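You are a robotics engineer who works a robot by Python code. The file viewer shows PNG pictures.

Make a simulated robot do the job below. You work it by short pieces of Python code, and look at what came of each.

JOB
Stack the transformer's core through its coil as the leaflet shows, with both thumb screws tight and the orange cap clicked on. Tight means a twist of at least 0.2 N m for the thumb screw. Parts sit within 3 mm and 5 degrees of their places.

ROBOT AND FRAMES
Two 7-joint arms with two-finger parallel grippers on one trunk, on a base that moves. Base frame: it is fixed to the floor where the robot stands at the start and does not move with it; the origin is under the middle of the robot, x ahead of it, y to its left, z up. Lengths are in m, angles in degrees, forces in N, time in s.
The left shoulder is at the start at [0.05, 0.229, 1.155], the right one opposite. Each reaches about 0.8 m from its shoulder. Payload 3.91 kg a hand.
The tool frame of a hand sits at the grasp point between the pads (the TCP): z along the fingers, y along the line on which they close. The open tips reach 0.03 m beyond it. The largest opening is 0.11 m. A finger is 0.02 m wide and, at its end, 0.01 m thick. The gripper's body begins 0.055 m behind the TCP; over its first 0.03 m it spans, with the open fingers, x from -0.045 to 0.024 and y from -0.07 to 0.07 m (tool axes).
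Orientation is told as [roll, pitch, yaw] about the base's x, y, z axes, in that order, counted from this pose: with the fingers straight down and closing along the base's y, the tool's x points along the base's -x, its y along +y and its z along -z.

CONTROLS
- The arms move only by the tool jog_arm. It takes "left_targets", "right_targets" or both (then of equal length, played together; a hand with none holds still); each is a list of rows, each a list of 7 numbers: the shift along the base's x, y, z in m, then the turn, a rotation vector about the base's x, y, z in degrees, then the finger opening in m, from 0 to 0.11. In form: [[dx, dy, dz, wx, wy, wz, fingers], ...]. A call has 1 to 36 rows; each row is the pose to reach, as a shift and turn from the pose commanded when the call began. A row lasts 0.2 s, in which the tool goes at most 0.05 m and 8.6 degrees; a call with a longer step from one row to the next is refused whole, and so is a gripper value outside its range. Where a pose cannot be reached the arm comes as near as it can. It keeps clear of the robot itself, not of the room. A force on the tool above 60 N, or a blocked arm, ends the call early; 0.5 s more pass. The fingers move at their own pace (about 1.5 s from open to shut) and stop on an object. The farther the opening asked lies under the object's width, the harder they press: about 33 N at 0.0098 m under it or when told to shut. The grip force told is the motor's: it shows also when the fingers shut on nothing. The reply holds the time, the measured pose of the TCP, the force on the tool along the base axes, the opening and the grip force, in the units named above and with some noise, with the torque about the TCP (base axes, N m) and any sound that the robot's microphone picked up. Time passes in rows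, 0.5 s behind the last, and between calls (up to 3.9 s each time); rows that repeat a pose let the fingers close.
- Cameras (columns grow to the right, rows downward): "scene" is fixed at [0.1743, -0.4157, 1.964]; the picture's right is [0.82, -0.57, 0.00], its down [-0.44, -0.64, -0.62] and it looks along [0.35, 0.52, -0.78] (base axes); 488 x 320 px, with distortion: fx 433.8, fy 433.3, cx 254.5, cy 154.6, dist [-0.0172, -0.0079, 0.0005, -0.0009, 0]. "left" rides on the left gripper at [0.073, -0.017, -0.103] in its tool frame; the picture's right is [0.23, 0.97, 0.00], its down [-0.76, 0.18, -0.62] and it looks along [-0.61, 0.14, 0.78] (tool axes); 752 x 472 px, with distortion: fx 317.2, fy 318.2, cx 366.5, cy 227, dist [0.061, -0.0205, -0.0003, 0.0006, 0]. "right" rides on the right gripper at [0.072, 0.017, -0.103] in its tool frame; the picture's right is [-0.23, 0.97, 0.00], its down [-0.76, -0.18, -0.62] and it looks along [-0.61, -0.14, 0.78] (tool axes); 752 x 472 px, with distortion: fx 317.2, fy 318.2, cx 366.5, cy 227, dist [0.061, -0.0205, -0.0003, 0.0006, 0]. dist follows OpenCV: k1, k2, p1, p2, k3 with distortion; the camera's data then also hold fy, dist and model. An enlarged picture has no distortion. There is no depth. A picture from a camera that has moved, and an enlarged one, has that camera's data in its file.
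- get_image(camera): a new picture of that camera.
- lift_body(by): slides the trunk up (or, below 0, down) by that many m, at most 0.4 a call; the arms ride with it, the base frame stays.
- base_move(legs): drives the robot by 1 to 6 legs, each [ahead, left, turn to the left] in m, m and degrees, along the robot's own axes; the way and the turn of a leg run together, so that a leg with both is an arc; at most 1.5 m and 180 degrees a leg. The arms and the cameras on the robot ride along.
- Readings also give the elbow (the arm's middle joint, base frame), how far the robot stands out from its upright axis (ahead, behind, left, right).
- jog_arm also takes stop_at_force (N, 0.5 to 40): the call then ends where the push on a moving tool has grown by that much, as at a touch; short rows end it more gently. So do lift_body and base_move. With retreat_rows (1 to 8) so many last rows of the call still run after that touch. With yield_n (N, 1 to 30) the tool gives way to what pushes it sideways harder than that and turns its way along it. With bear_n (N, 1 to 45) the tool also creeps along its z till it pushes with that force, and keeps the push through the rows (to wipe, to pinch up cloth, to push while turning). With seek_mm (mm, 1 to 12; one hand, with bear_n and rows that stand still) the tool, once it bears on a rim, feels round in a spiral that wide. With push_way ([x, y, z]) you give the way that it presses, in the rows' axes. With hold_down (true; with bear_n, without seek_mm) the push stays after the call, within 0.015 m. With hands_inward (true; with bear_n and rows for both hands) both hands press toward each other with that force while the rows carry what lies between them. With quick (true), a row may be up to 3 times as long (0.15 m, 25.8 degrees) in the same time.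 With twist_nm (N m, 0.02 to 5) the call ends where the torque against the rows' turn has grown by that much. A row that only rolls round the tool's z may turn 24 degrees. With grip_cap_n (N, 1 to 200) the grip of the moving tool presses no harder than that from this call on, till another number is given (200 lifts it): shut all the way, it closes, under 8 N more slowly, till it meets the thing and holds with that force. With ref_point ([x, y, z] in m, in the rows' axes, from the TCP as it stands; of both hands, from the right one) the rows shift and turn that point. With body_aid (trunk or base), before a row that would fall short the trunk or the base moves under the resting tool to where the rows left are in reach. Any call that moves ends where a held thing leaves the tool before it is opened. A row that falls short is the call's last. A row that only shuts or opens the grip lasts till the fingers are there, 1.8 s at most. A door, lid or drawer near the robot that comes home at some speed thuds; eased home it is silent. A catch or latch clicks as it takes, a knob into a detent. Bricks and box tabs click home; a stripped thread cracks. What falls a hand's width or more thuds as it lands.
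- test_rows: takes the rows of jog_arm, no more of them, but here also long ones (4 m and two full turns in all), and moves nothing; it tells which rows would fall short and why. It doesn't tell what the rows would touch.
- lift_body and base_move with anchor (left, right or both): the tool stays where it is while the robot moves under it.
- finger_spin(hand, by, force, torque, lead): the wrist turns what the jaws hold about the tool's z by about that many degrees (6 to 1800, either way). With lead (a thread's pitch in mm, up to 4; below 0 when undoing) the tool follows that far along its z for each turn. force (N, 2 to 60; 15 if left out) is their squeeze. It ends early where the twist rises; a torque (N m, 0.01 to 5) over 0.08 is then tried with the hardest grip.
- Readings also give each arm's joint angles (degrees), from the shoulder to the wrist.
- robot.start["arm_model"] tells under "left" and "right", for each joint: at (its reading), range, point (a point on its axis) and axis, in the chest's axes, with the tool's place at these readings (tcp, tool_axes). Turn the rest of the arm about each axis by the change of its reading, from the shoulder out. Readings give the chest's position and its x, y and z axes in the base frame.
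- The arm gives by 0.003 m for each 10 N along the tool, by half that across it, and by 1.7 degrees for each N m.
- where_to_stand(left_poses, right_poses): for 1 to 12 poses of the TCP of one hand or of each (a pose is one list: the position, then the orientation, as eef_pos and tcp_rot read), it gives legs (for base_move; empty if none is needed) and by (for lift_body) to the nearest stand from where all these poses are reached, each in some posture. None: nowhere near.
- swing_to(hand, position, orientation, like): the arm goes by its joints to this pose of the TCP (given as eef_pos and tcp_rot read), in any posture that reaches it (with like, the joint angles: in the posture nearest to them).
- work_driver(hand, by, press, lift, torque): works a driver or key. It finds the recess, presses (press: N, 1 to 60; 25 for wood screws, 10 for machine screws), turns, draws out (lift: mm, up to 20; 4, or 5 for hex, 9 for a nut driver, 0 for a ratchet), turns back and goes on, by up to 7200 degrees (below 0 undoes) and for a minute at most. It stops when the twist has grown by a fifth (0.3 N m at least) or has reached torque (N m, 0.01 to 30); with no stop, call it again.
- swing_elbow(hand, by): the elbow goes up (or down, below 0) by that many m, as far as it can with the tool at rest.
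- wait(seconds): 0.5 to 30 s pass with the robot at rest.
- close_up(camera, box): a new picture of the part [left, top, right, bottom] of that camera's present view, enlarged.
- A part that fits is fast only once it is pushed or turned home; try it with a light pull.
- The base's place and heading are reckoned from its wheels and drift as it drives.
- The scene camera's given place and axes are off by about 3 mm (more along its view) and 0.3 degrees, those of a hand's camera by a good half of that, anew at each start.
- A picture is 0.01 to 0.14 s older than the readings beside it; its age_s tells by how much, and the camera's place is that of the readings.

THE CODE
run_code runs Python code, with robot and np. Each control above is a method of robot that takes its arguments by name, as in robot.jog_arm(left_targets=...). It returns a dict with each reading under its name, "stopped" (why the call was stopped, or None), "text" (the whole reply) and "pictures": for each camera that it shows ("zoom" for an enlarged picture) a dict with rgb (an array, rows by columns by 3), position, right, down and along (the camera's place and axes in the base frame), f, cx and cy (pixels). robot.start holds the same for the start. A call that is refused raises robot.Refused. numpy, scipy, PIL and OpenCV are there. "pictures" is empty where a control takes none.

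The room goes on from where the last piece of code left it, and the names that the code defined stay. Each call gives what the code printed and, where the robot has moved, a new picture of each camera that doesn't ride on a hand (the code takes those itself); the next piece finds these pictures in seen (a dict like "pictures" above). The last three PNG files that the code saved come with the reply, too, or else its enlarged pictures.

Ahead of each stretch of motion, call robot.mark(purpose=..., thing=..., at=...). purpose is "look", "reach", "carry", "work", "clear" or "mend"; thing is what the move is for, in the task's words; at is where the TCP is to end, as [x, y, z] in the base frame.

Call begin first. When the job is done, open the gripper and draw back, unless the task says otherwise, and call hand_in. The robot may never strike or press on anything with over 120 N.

Request:
begin()

```text
The code runs in /workdir/runs/start0.
time: 0.0
left_eef_pos: [0.3806, 0.4164, 1.1228]
left_tcp_rot: [0.0, 0.0, 0.0]
left_contact_force: [-0.3, 1.1, 0.0]
left_torque: [0.02, 0.03, -0.01]
left_gripper_width: 0.11
left_gripper_force: 0.0
left_joint angles: [-7.5, 120.4, 14.1, 103.0, 120.5, -88.1, 18.4]
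left_elbow: [0.0911, 0.4929, 1.3104]
right_eef_pos: [0.3521, -0.0249, 1.1343]
right_tcp_rot: [0.0, 0.0, 0.0]
right_contact_force: [-0.4, -0.4, -0.6]
right_torque: [-0.02, -0.01, -0.02]
right_gripper_width: 0.1095
right_gripper_force: 0.1
right_joint angles: [102.6, 18.5, -71.6, 105.5, -71.7, 107.7, -88.2]
right_elbow: [0.3405, -0.3098, 1.2244]
trunk travel left (down, up): [-0.375, 0.128]
robot x, y, heading: [-0.003, -0.001, -0.1]
stands out: [0.426, 0.295, 0.564, 0.37]
chest position: [0.001, -0.0, 1.1549]
chest axes: [[1.0, 0.0, 0.0], [0.0, 1.0, 0.0], [0.0, 0.0, 1.0]]
at 0 s; pictures: scene
```

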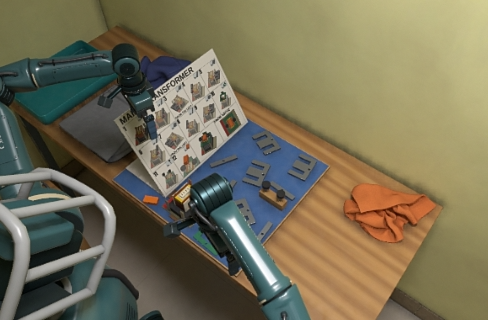

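```python
import cv2, json
from PIL import Image
print(robot.start.keys())
print(robot.start['arm_model'])
def save(p,name):
    Image.fromarray(p['rgb']).save(name)
r=robot.get_image(camera='left'); save(r['pictures']['left'],'l.png'); print(r['text'])
r=robot.get_image(camera='right'); save(r['pictures']['right'],'r.png')
r=robot.close_up(camera='scene',box=[105,40,265,200]); save(r['pictures']['zoom'],'z.png')
print(r['text']); print({k:(v if k!='rgb' else v.shape) for k,v in r['pictures']['zoom'].items()})
```

```text
dict_keys(['stopped', 'text', 'time', 'left_eef_pos', 'left_tcp_rot', 'left_contact_force', 'left_torque', 'left_gripper_width', 'left_gripper_force', 'left_joint angles', 'left_elbow', 'right_eef_pos', 'right_tcp_rot', 'right_contact_force', 'right_torque', 'right_gripper_width', 'right_gripper_force', 'right_joint angles', 'right_elbow', 'trunk travel left (down, up)', 'robot x, y, heading', 'stands out', 'chest position', 'chest axes', 'pictures', 'arm_model'])
{'left': {'at': [-7.46, 120.37, 14.12, 103.0, 120.47, -88.14, 18.36], 'range': [[-66.0, 170.0], [-23.0, 147.0], [-147.0, 147.0], [2.0, 144.0], [-164.0, 164.0], [-115.0, 115.0], [-172.0, 172.0]], 'point': [[0.05, 0.1646, 0.0], [0.05, 0.229, 0.0], [0.0561, 0.3092, 0.0466], [0.0901, 0.494, 0.157], [0.1869, 0.4801, 0.1641], [0.3805, 0.416, 0.1575], [0.3805, 0.416, 0.1025]], 'axis': [[0.0, -1.0, 0.0], [0.9915, 0.0, -0.1299], [-0.0656, -0.8628, -0.5013], [0.1332, 0.4903, -0.8613], [-0.9488, 0.3142, 0.0321], [-0.3143, -0.9493, -0.0002], [-0.0003, -0.0001, 1.0]], 'slides': [False, False, False, False, False, False, False], 'tcp': [0.3806, 0.416, -0.0325], 'tool_axes': [[-1.0, -0.0007, -0.0003], [-0.0007, 1.0, 0.0001], [0.0003, 0.0001, -1.0]]}, 'right': {'at': [102.57, 18.51, -71.59, 105.49, -71.73, 107.72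, -88.17], 'range': [[-66.0, 170.0], [-23.0, 147.0], [-147.0, 147.0], [2.0, 144.0], [-164.0, 164.0], [-115.0, 115.0], [-172.0, 172.0]], 'point': [[0.05, -0.1646, 0.0], [0.05, -0.229, 0.0], [0.1361, -0.2585, 0.0192], [0.3414, -0.3094, 0.0714], [0.3576, -0.2194, 0.1067], [0.3514, -0.0252, 0.169], [0.3514, -0.0252, 0.114]], 'axis': [[0.0, -1.0, 0.0], [0.2176, 0.0, -0.976], [0.9255, -0.3175, 0.2063], [-0.3043, -0.2995, 0.9043], [-0.0301, 0.9518, 0.3051], [-0.9995, -0.0315, -0.0002], [0.0002, 0.0008, -1.0]], 'slides': [False, False, False, False, False, False, False], 'tcp': [0.3515, -0.0251, -0.021], 'tool_axes': [[-1.0, 0.0005, -0.0002], [0.0005, 1.0, 0.0008], [0.0002, 0.0008, -1.0]]}}
taken
2.00 times; it has an f, cx and cy of its own
{'position': array([ 0.1743, -0.4157,  1.964 ]), 'right': array([ 0.825 , -0.5652,  0.    ]), 'down': array([-0.4414, -0.6444, -0.6244]), 'along': array([ 0.3529,  0.5151, -0.7811]), 'f': 866.8, 'cx': 383.1, 'cy': 229.9, 'age_s': 0.05, 'rgb': (321, 488, 3)}
at 0 s; pictures: l.png, r.png, z.png
```

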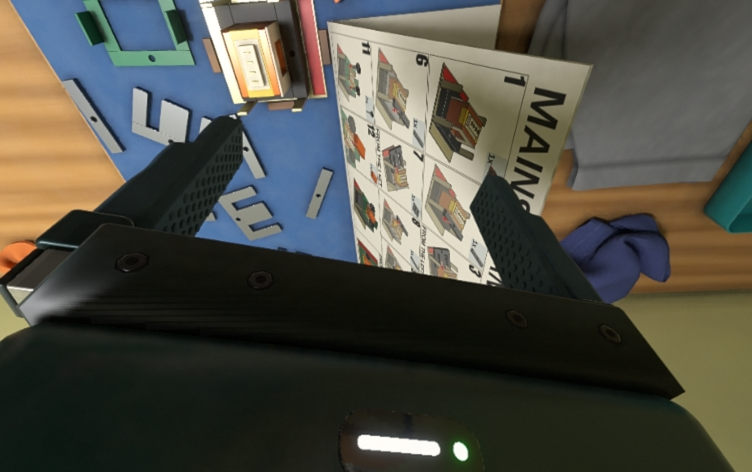

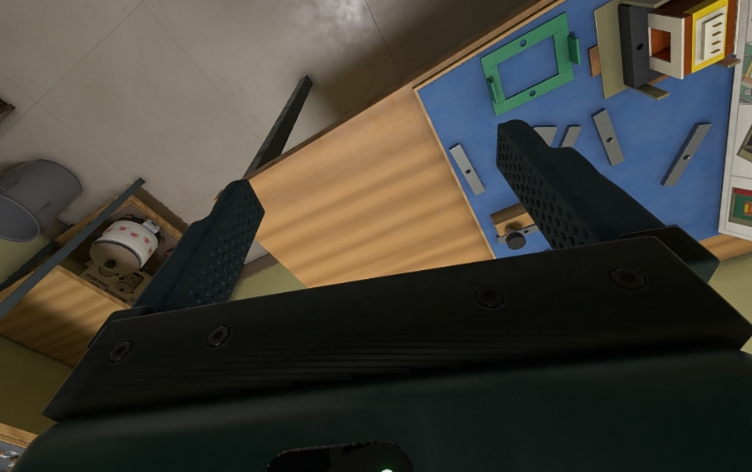

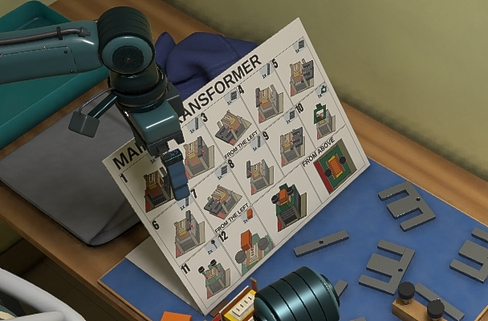

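```python
def zoom(cam,box,name=None,scale=1):
    r=robot.close_up(camera=cam,box=box); p=r['pictures']['zoom']
    if name:
        im=Image.fromarray(p['rgb'])
        if scale!=1: im=im.resize((int(im.width*scale),int(im.height*scale)),Image.LANCZOS)
        im.save(name)
    return p
p1=zoom('scene',[110,95,191,148],'a.png',2)
p2=zoom('scene',[165,45,246,98],'b.png',2)
p3=zoom('scene',[175,85,256,138],'c.png',2)
```

```text
at 0 s; pictures: a.png, b.png, c.png
```

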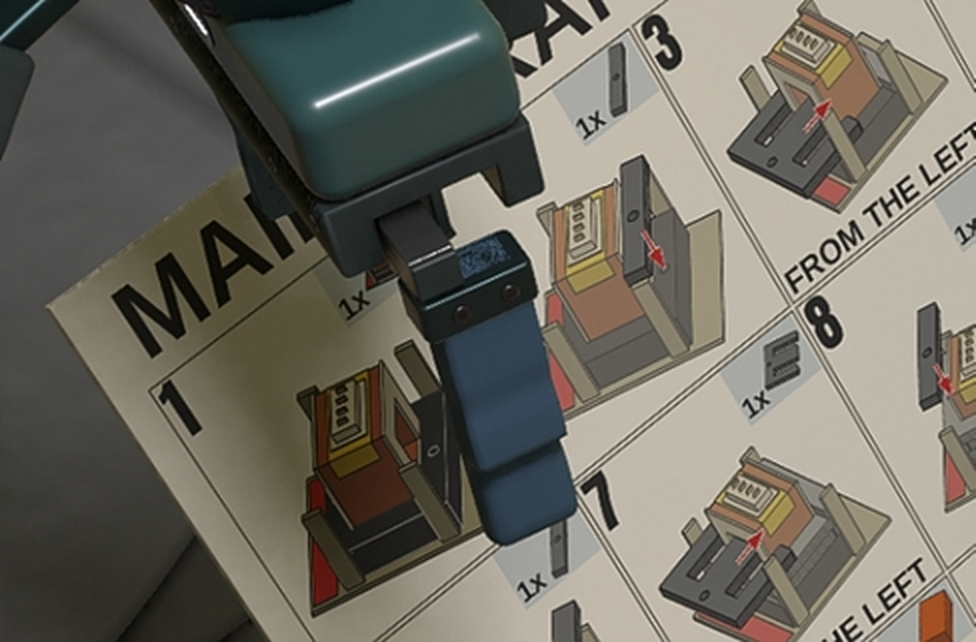

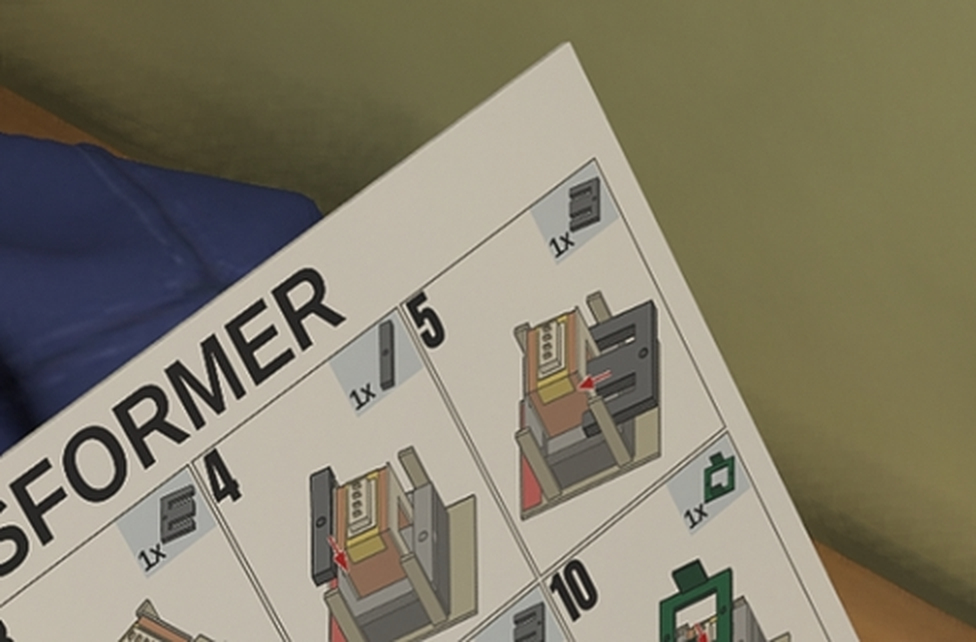

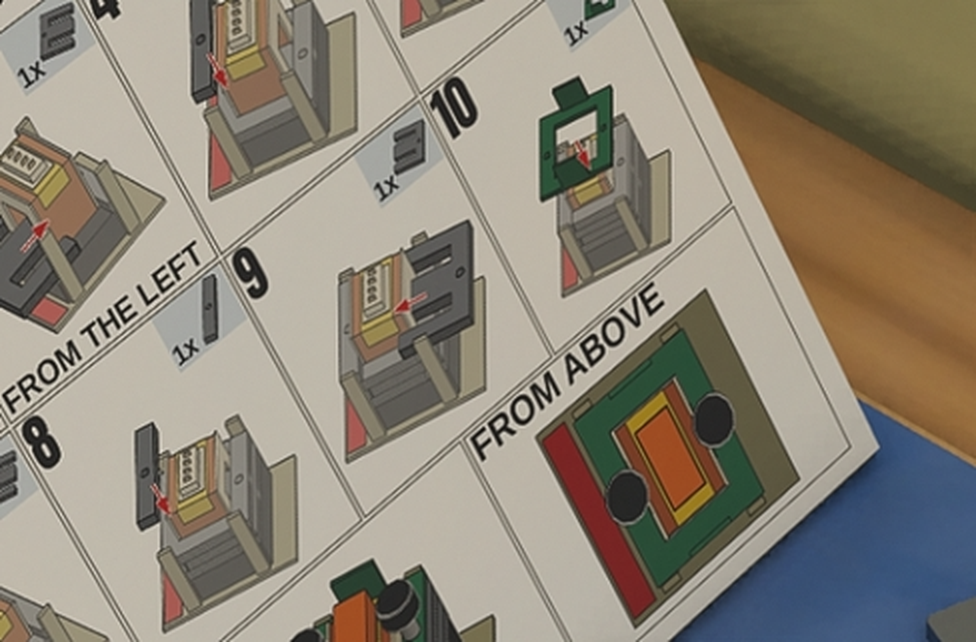

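```python
p1=zoom('scene',[125,143,206,196],'a.png',2)
p2=zoom('scene',[175,115,256,168],'b.png',2)
p3=zoom('scene',[200,120,335,210],'c.png',2)
```

```text
at 0 s; pictures: a.png, b.png, c.png
```

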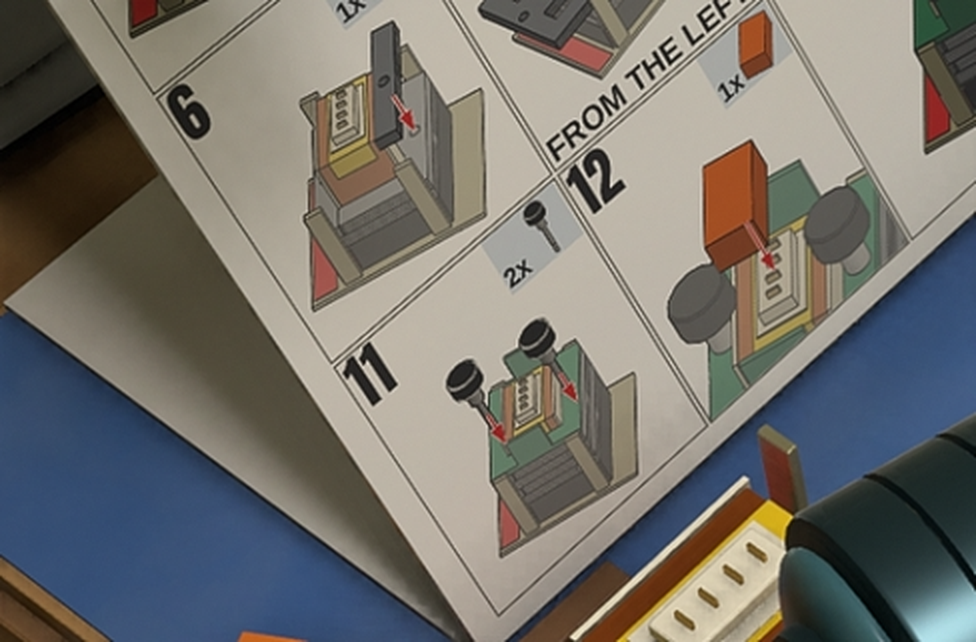

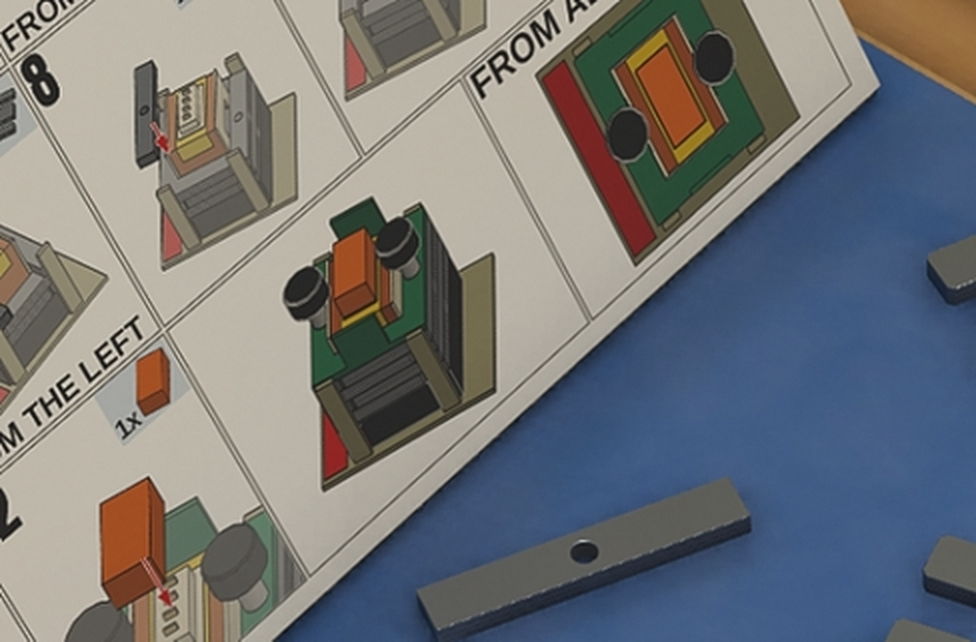

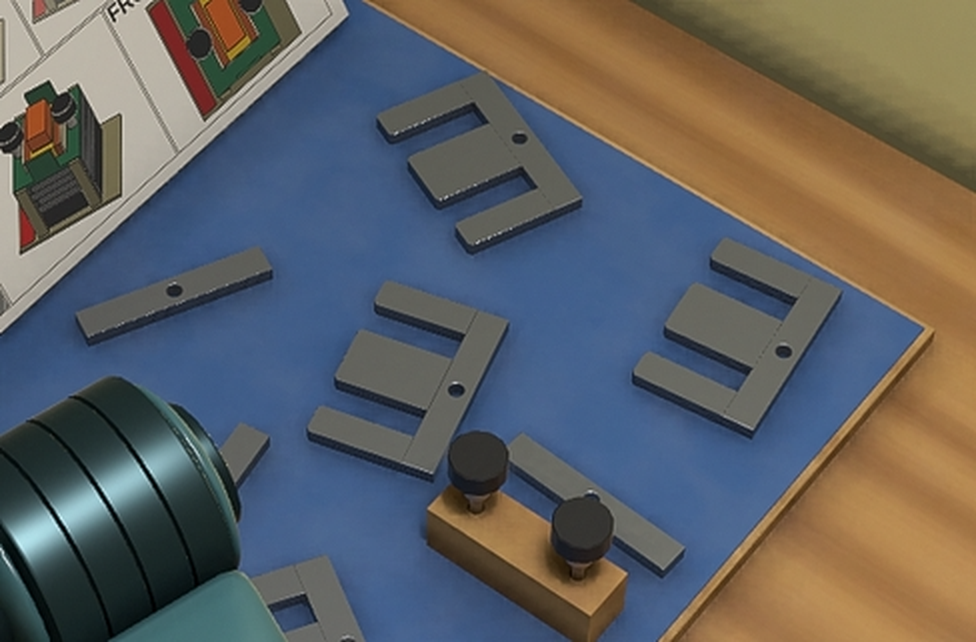

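```python
p1=zoom('left',[170,0,350,113],'a.png',1.4)
p2=zoom('left',[390,40,570,180],'b.png',1.4)
p3=zoom('right',[572,0,752,113],'c.png',1.4)
```

```text
at 0 s; pictures: a.png, b.png, c.png
```

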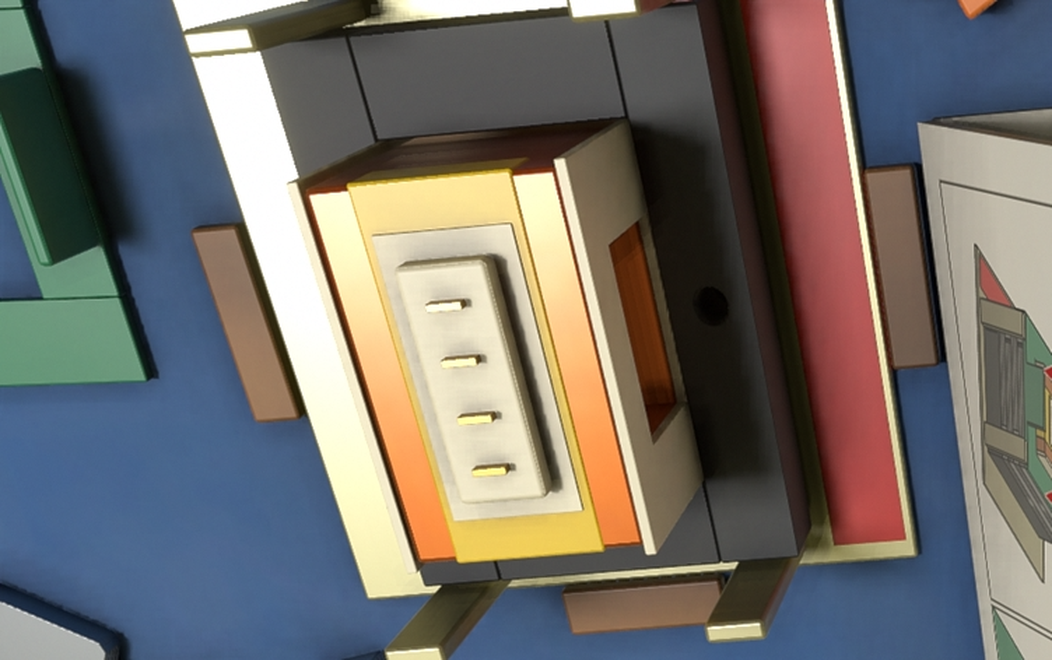

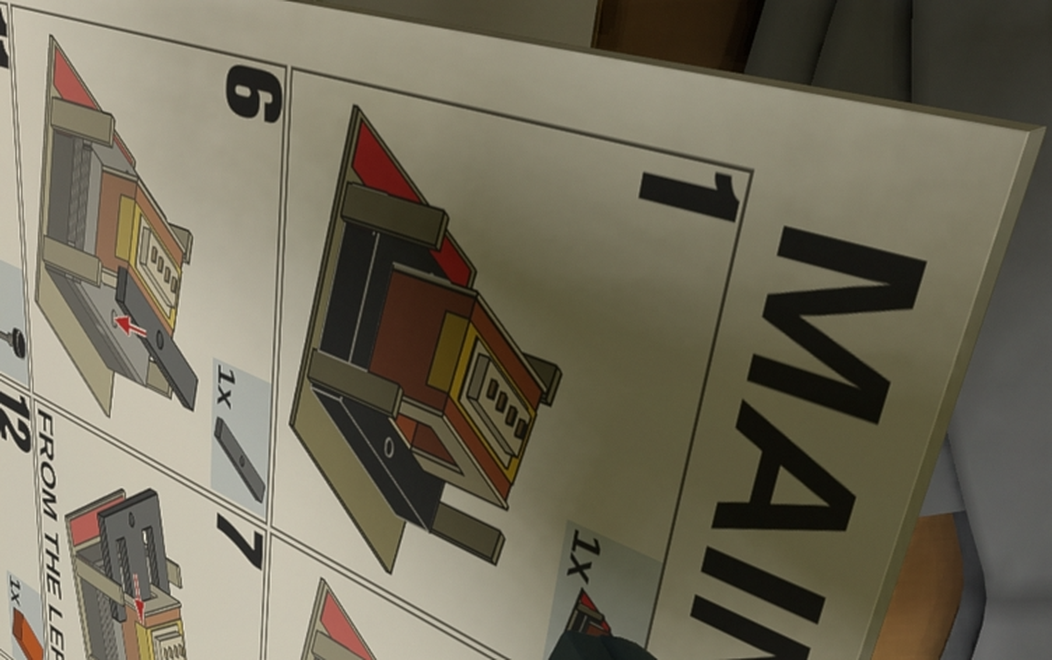

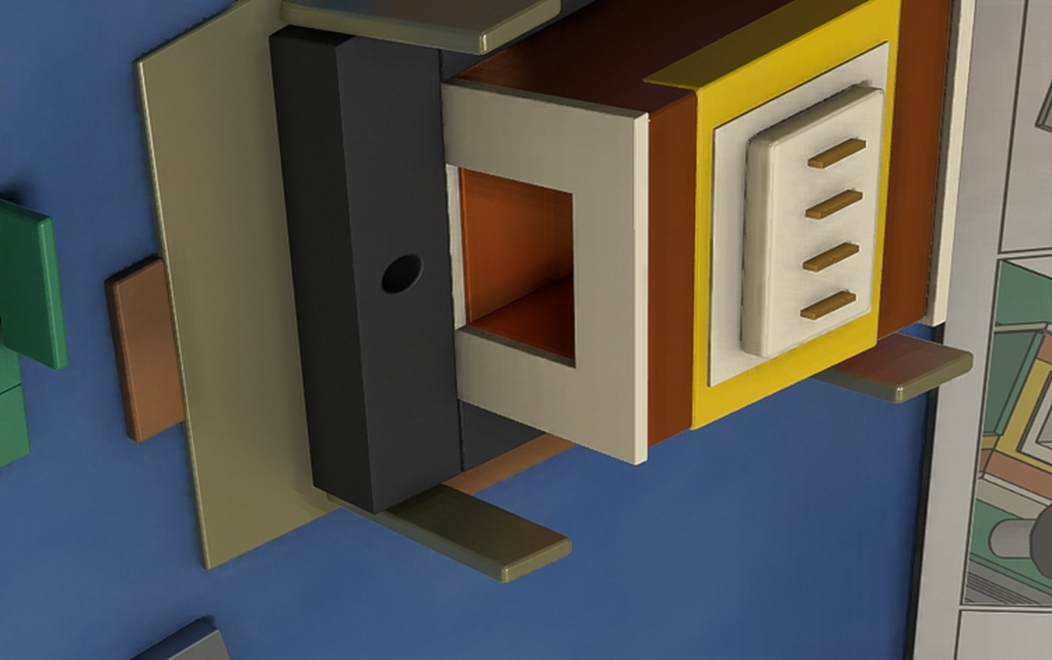

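```python
p1=zoom('scene',[135,165,235,231],'a.png',2)
p2=zoom('scene',[185,185,295,257],'b.png',2)
p3=zoom('right',[420,0,752,260],'c.png',1.4)
```

```text
at 0 s; pictures: a.png, b.png, c.png
```

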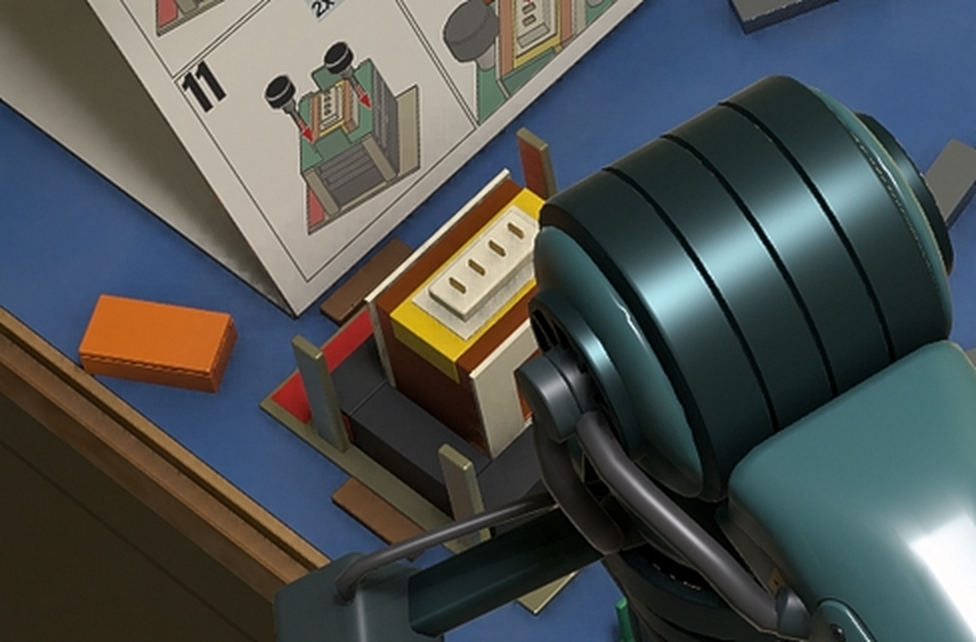

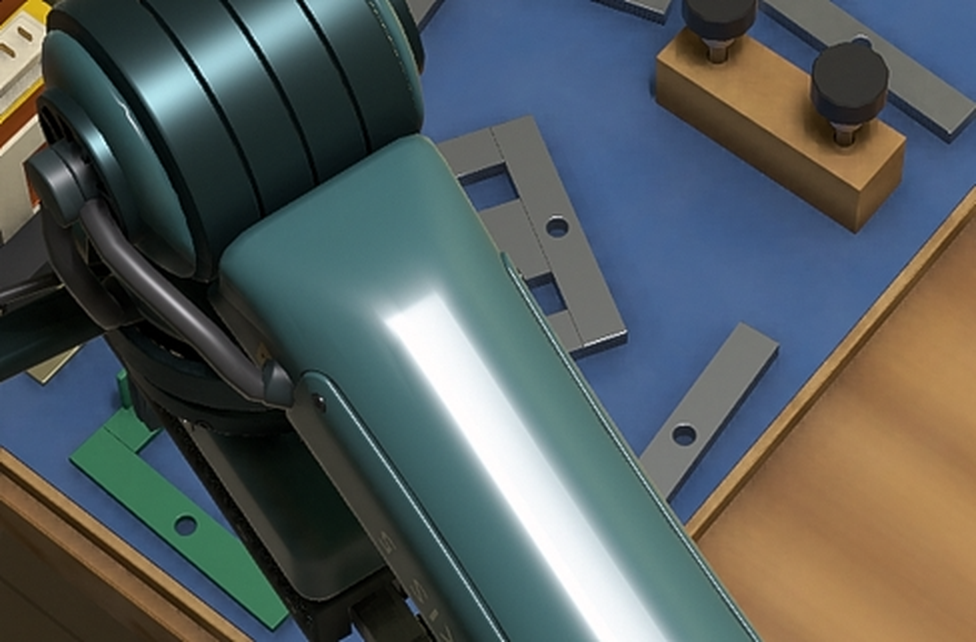

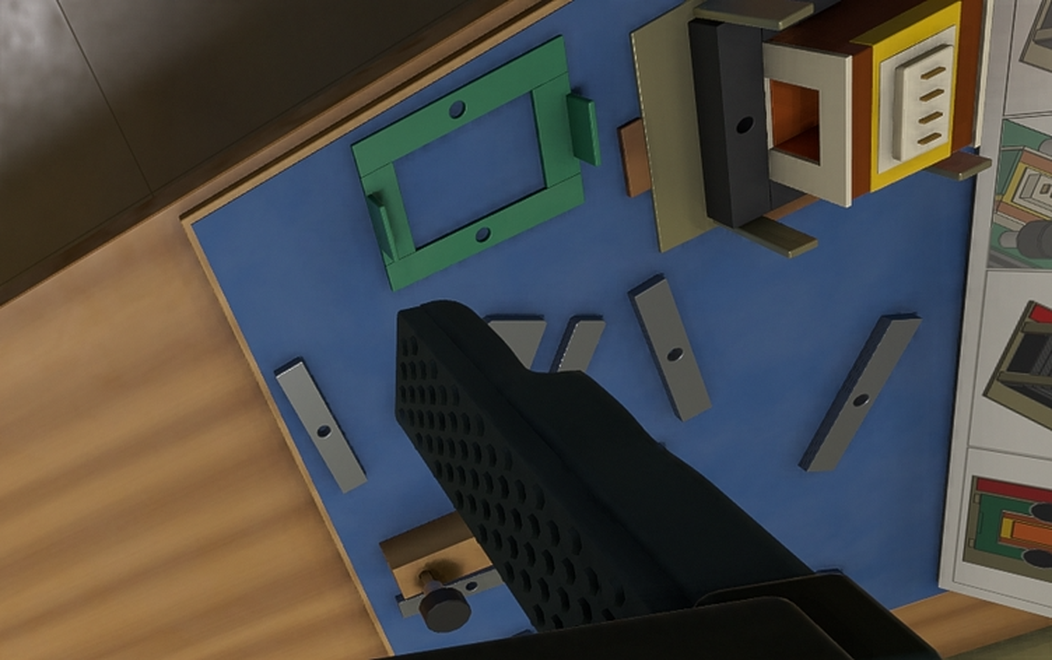

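```python
from scipy.spatial.transform import Rotation as Rot
from scipy.optimize import least_squares
np.set_printoptions(precision=4,suppress=True,linewidth=150)
def camR(p):
    M=np.array([p['right'],p['down'],p['along']],float).T
    U,_,Vt=np.linalg.svd(M); return U@Vt
def Kd(p):
    K=np.array([[p['f'],0,p['cx']],[0,p.get('fy',p['f']),p['cy']],[0,0,1.]])
    d=np.array(p.get('dist',[0,0,0,0,0]),float)
    return K,d
def ray(p,u,v):
    K,d=Kd(p)
    xy=cv2.undistortPoints(np.array([[[u,v]]],float),K,d)[0,0]
    w=camR(p)@np.array([xy[0],xy[1],1.]); return np.array(p['position'],float),w/np.linalg.norm(w)
def proj(p,P):
    P=np.atleast_2d(np.array(P,float)); K,d=Kd(p)
    Q=(P-p['position'])@camR(p)
    x=Q[:,0]/Q[:,2]; y=Q[:,1]/Q[:,2]; r2=x*x+y*y
    k=1+d[0]*r2+d[1]*r2*r2+d[4]*r2**3
    xd=x*k+2*d[2]*x*y+d[3]*(r2+2*x*x); yd=y*k+d[2]*(r2+2*y*y)+2*d[3]*x*y
    return np.stack([K[0,0]*xd+K[0,2],K[1,1]*yd+K[1,2]],1)
def onz(p,u,v,z):
    o,w=ray(p,u,v); return o+w*(z-o[2])/w[2]
def tri(obs):
    A=np.zeros((3,3));b=np.zeros(3);rs=[]
    for p,u,v in obs:
        o,w=ray(p,u,v);M=np.eye(3)-np.outer(w,w);A+=M;b+=M@o;rs.append((o,M))
    P=np.linalg.solve(A,b); return P,np.array([np.linalg.norm(M@(P-o)) for o,M in rs])
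L0=robot.get_image(camera='left')['pictures']['left']
R0=robot.get_image(camera='right')['pictures']['right']
S0=robot.get_image(camera='scene')['pictures']['scene']
for p in (L0,R0,S0): print({k:v for k,v in p.items() if k!='rgb'})
print(tri([(S0,224,160),(R0,687,157),(L0,319,193)]))
print(tri([(R0,532,94),(L0,153,58)]))
```

```text
{'position': array([0.3076, 0.3976, 1.2261]), 'right': array([-0.2275,  0.9738,  0.0001]), 'down': array([0.7621, 0.178 , 0.6226]), 'along': array([ 0.6063,  0.1418, -0.7825]), 'f': 317.2, 'cx': 366.5, 'cy': 227.0, 'fy': 318.2, 'dist': array([ 0.061 , -0.0205, -0.0003,  0.0006,  0.    ]), 'model': 'radial', 'age_s': 0.026}
{'position': array([ 0.2791, -0.0085,  1.2369]), 'right': array([0.2271, 0.9739, 0.0004]), 'down': array([ 0.7613, -0.1777,  0.6236]), 'along': array([ 0.6074, -0.1413, -0.7817]), 'f': 317.2, 'cx': 366.5, 'cy': 227.0, 'fy': 318.2, 'dist': array([ 0.061 , -0.0205, -0.0003,  0.0006,  0.    ]), 'model': 'radial', 'age_s': 0.041}
{'position': array([ 0.1743, -0.4157,  1.964 ]), 'right': array([ 0.825 , -0.5652,  0.    ]), 'down': array([-0.4414, -0.6444, -0.6244]), 'along': array([ 0.3529,  0.5151, -0.7811]), 'f': 433.8, 'cx': 254.5, 'cy': 154.6, 'fy': 433.3, 'dist': array([-0.0172, -0.0079,  0.0005, -0.0009,  0.    ]), 'model': 'radial', 'age_s': 0.05}
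(array([0.5943, 0.3877, 0.803 ]), array([0.0055, 0.0024, 0.007 ]))
(array([0.45  , 0.1713, 0.8008]), array([0.0024, 0.0024]))
at 0 s; pictures: none, as the robot has not moved
```

```python
def tiles(cam,box,mag=4):
    W,H=(488,320) if cam=='scene' else (752,472)
    tw,th=W/mag,H/mag
    l,t,r_,b=box; l=max(l,0);t=max(t,0);r_=min(r_,W);b=min(b,H)
    nx=max(1,int(np.ceil((r_-l-tw)/(tw*0.85)))+1); ny=max(1,int(np.ceil((b-t-th)/(th*0.85)))+1)
    xs=np.linspace(l,r_-tw,nx) if nx>1 else [min(max((l+r_-tw)/2,0),W-tw)]
    ys=np.linspace(t,b-th,ny) if ny>1 else [min(max((t+b-th)/2,0),H-th)]
    out=[]
    for y in ys:
        for x in xs:
            out.append(robot.close_up(camera=cam,box=[int(x),int(y),int(min(W,x+tw)),int(min(H,y+th))])['pictures']['zoom'])
    return out
def sample(ps,P):
    sh=P.shape[:2]; out=np.zeros(sh+(3,),np.uint8); best=np.zeros(sh)
    for p in ps:
        uv=proj(p,P.reshape(-1,3)).reshape(sh+(2,)).astype(np.float32)
        h,w=p['rgb'].shape[:2]
        m=np.minimum(np.minimum(uv[...,0],w-1-uv[...,0]),np.minimum(uv[...,1],h-1-uv[...,1]))
        m=np.where((P-p['position'])@np.array(p['along'])>0.01,m,-1)
        im=cv2.remap(p['rgb'],uv[...,0],uv[...,1],cv2.INTER_CUBIC)
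        k=m>best; out[k]=im[k]; best[k]=m[k]
    return out
def ortho(ps,x0,x1,y0,y1,z,res=0.0005,grid=0.05,name=None,gain=1):
    # up = +x, left = +y
    xs=np.arange(x1,x0,-res); ys=np.arange(y1,y0,-res)
    X,Y=np.meshgrid(xs,ys,indexing='ij'); P=np.stack([X,Y,np.full_like(X,z)],-1)
    im=sample(ps,P)
    if gain!=1: im=(255*(im/255.)**(1/gain)).astype(np.uint8)
    im=np.ascontiguousarray(im)
    if grid:
        for gx in np.arange(np.ceil(x0/grid)*grid,x1,grid):
            for gy in np.arange(np.ceil(y0/grid)*grid,y1,grid):
                cv2.drawMarker(im,(int(round((y1-gy)/res)),int(round((x1-gx)/res))),(255,255,0),cv2.MARKER_CROSS,7,1)
            cv2.putText(im,'%.2f'%gx,(2,int((x1-gx)/res)+4),0,0.4,(255,255,255),1)
        for gy in np.arange(np.ceil(y0/grid)*grid,y1,grid):
            cv2.putText(im,'%.2f'%gy,(int((y1-gy)/res)-14,12),0,0.4,(255,255,255),1)
    if name: Image.fromarray(im).save(name)
    return im
import time
t=time.time()
TS0=tiles('scene',[100,100,340,290],5)
TR0=tiles('right',[400,0,752,270],3)
TL0=tiles('left',[0,0,400,270],3)
print(len(TS0),len(TR0),len(TL0),time.time()-t)
ortho(TS0,0.28,0.85,-0.05,0.6,0.803,0.0006,name='a.png')
ortho(TR0,0.28,0.85,-0.05,0.6,0.803,0.0006,name='b.png')
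_=ortho(TL0,0.28,0.85,-0.05,0.6,0.803,0.0006,name='c.png')
```

```text
12 4 4 13.300953149795532
at 0 s; pictures: a.png, b.png, c.png
```

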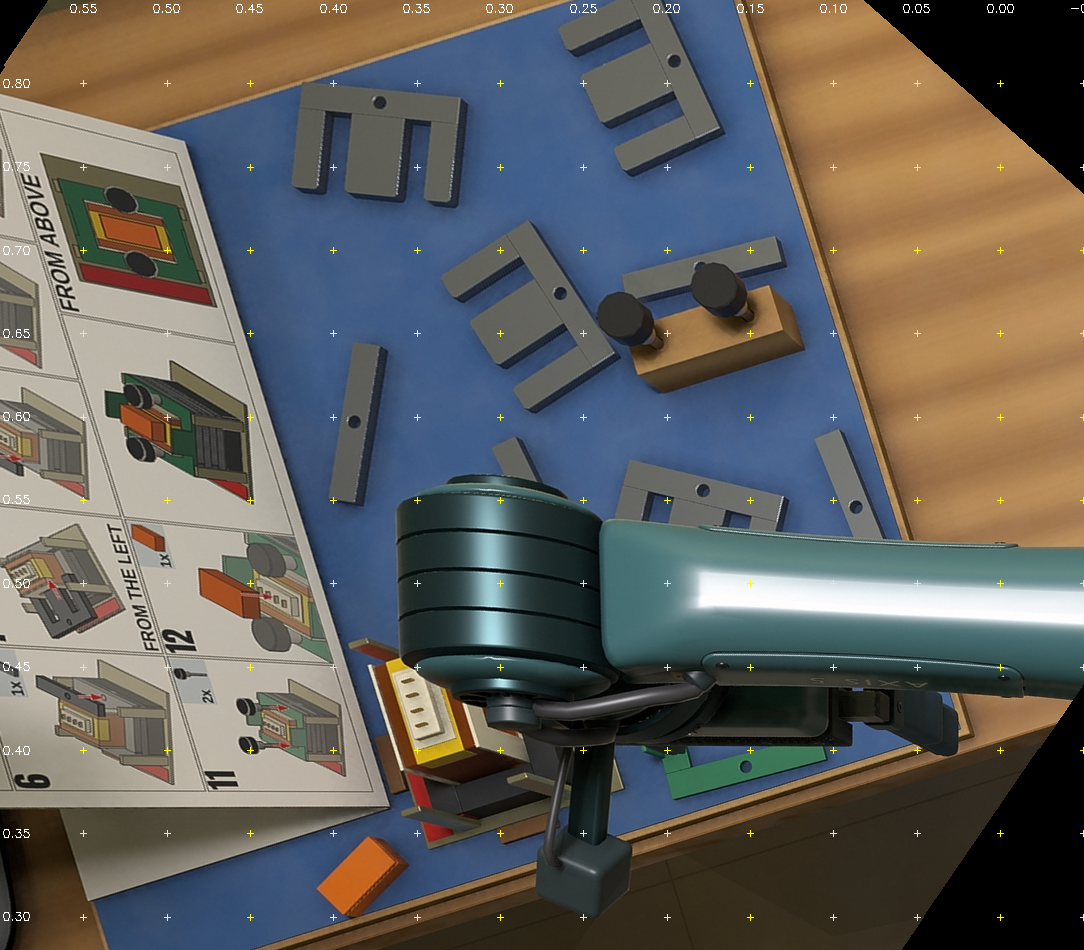

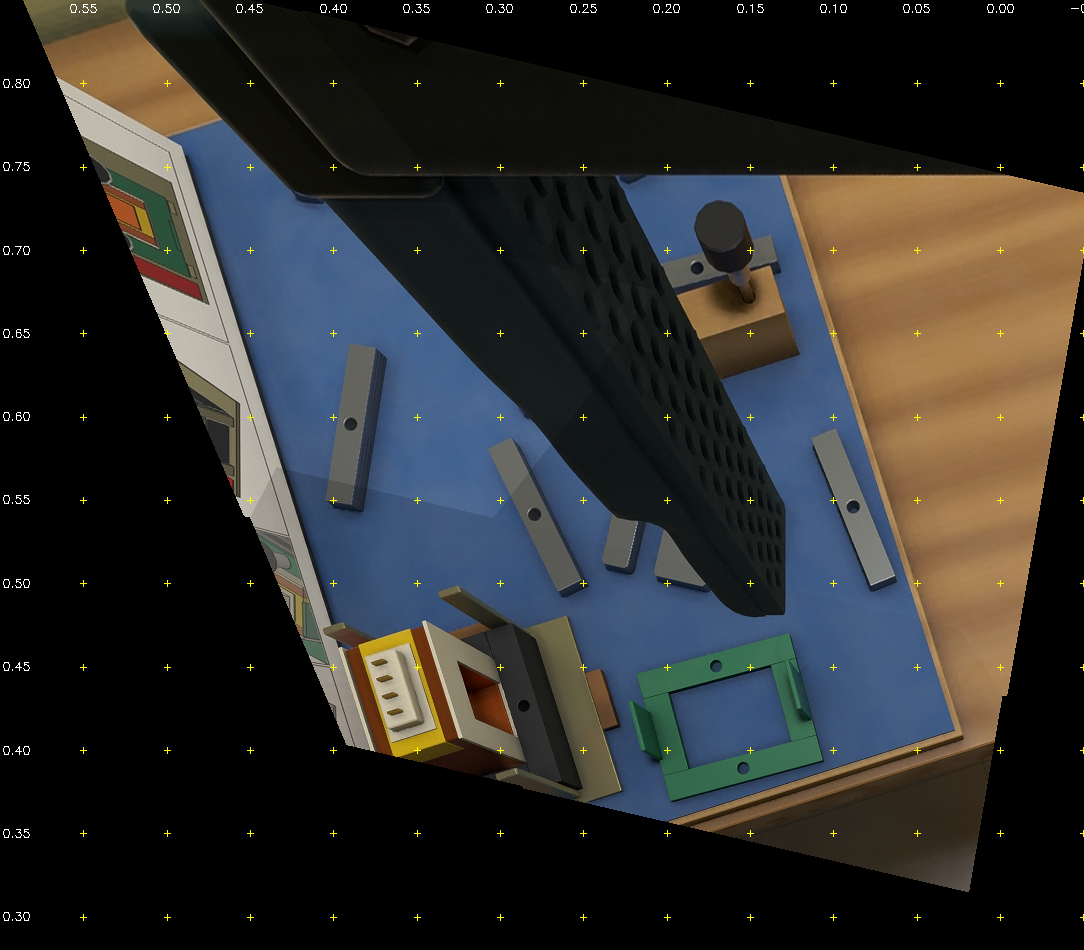

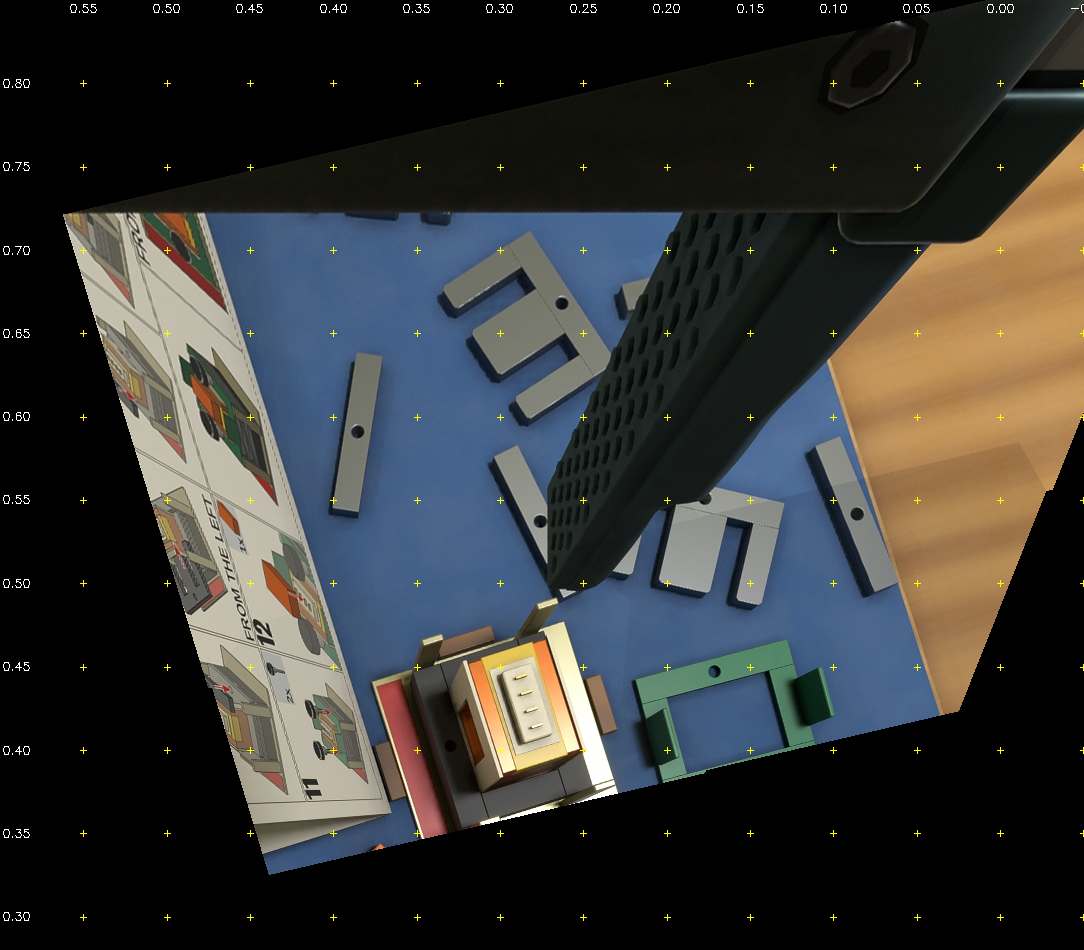

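```python
def gridimg(p,name,scale=1.5,step=50,gain=1,pts=None):
    im=p['rgb']
    if gain!=1: im=(255*(im/255.)**(1/gain)).astype(np.uint8)
    im=cv2.resize(im,None,fx=scale,fy=scale,interpolation=cv2.INTER_CUBIC)
    if pts is not None:
        for q in proj(p,pts): cv2.drawMarker(im,(int(round((q[0]+.5)*scale-.5)),int(round((q[1]+.5)*scale-.5))),(255,0,255),cv2.MARKER_CROSS,7,1)
    Image.fromarray(im).save(name)
ZL=zoom('left',[170,0,360,119]); ZR=zoom('right',[572,0,752,113]); ZS=zoom('scene',[137,175,218,228])
gridimg(ZL,'a.png',2,gain=1.3); gridimg(ZR,'b.png',2,gain=1.3); gridimg(ZS,'c.png',3,gain=1.3)
for p in (ZL,ZR,ZS): print(p['f'],p['cx'],p['cy'],p['rgb'].shape)
```

```text
1285.6 778.0 895.9 (472, 752, 3)
1367.3 -844.6 938.9 (472, 752, 3)
2610.6 707.5 -122.5 (321, 488, 3)
at 0 s; pictures: a.png, b.png, c.png
```

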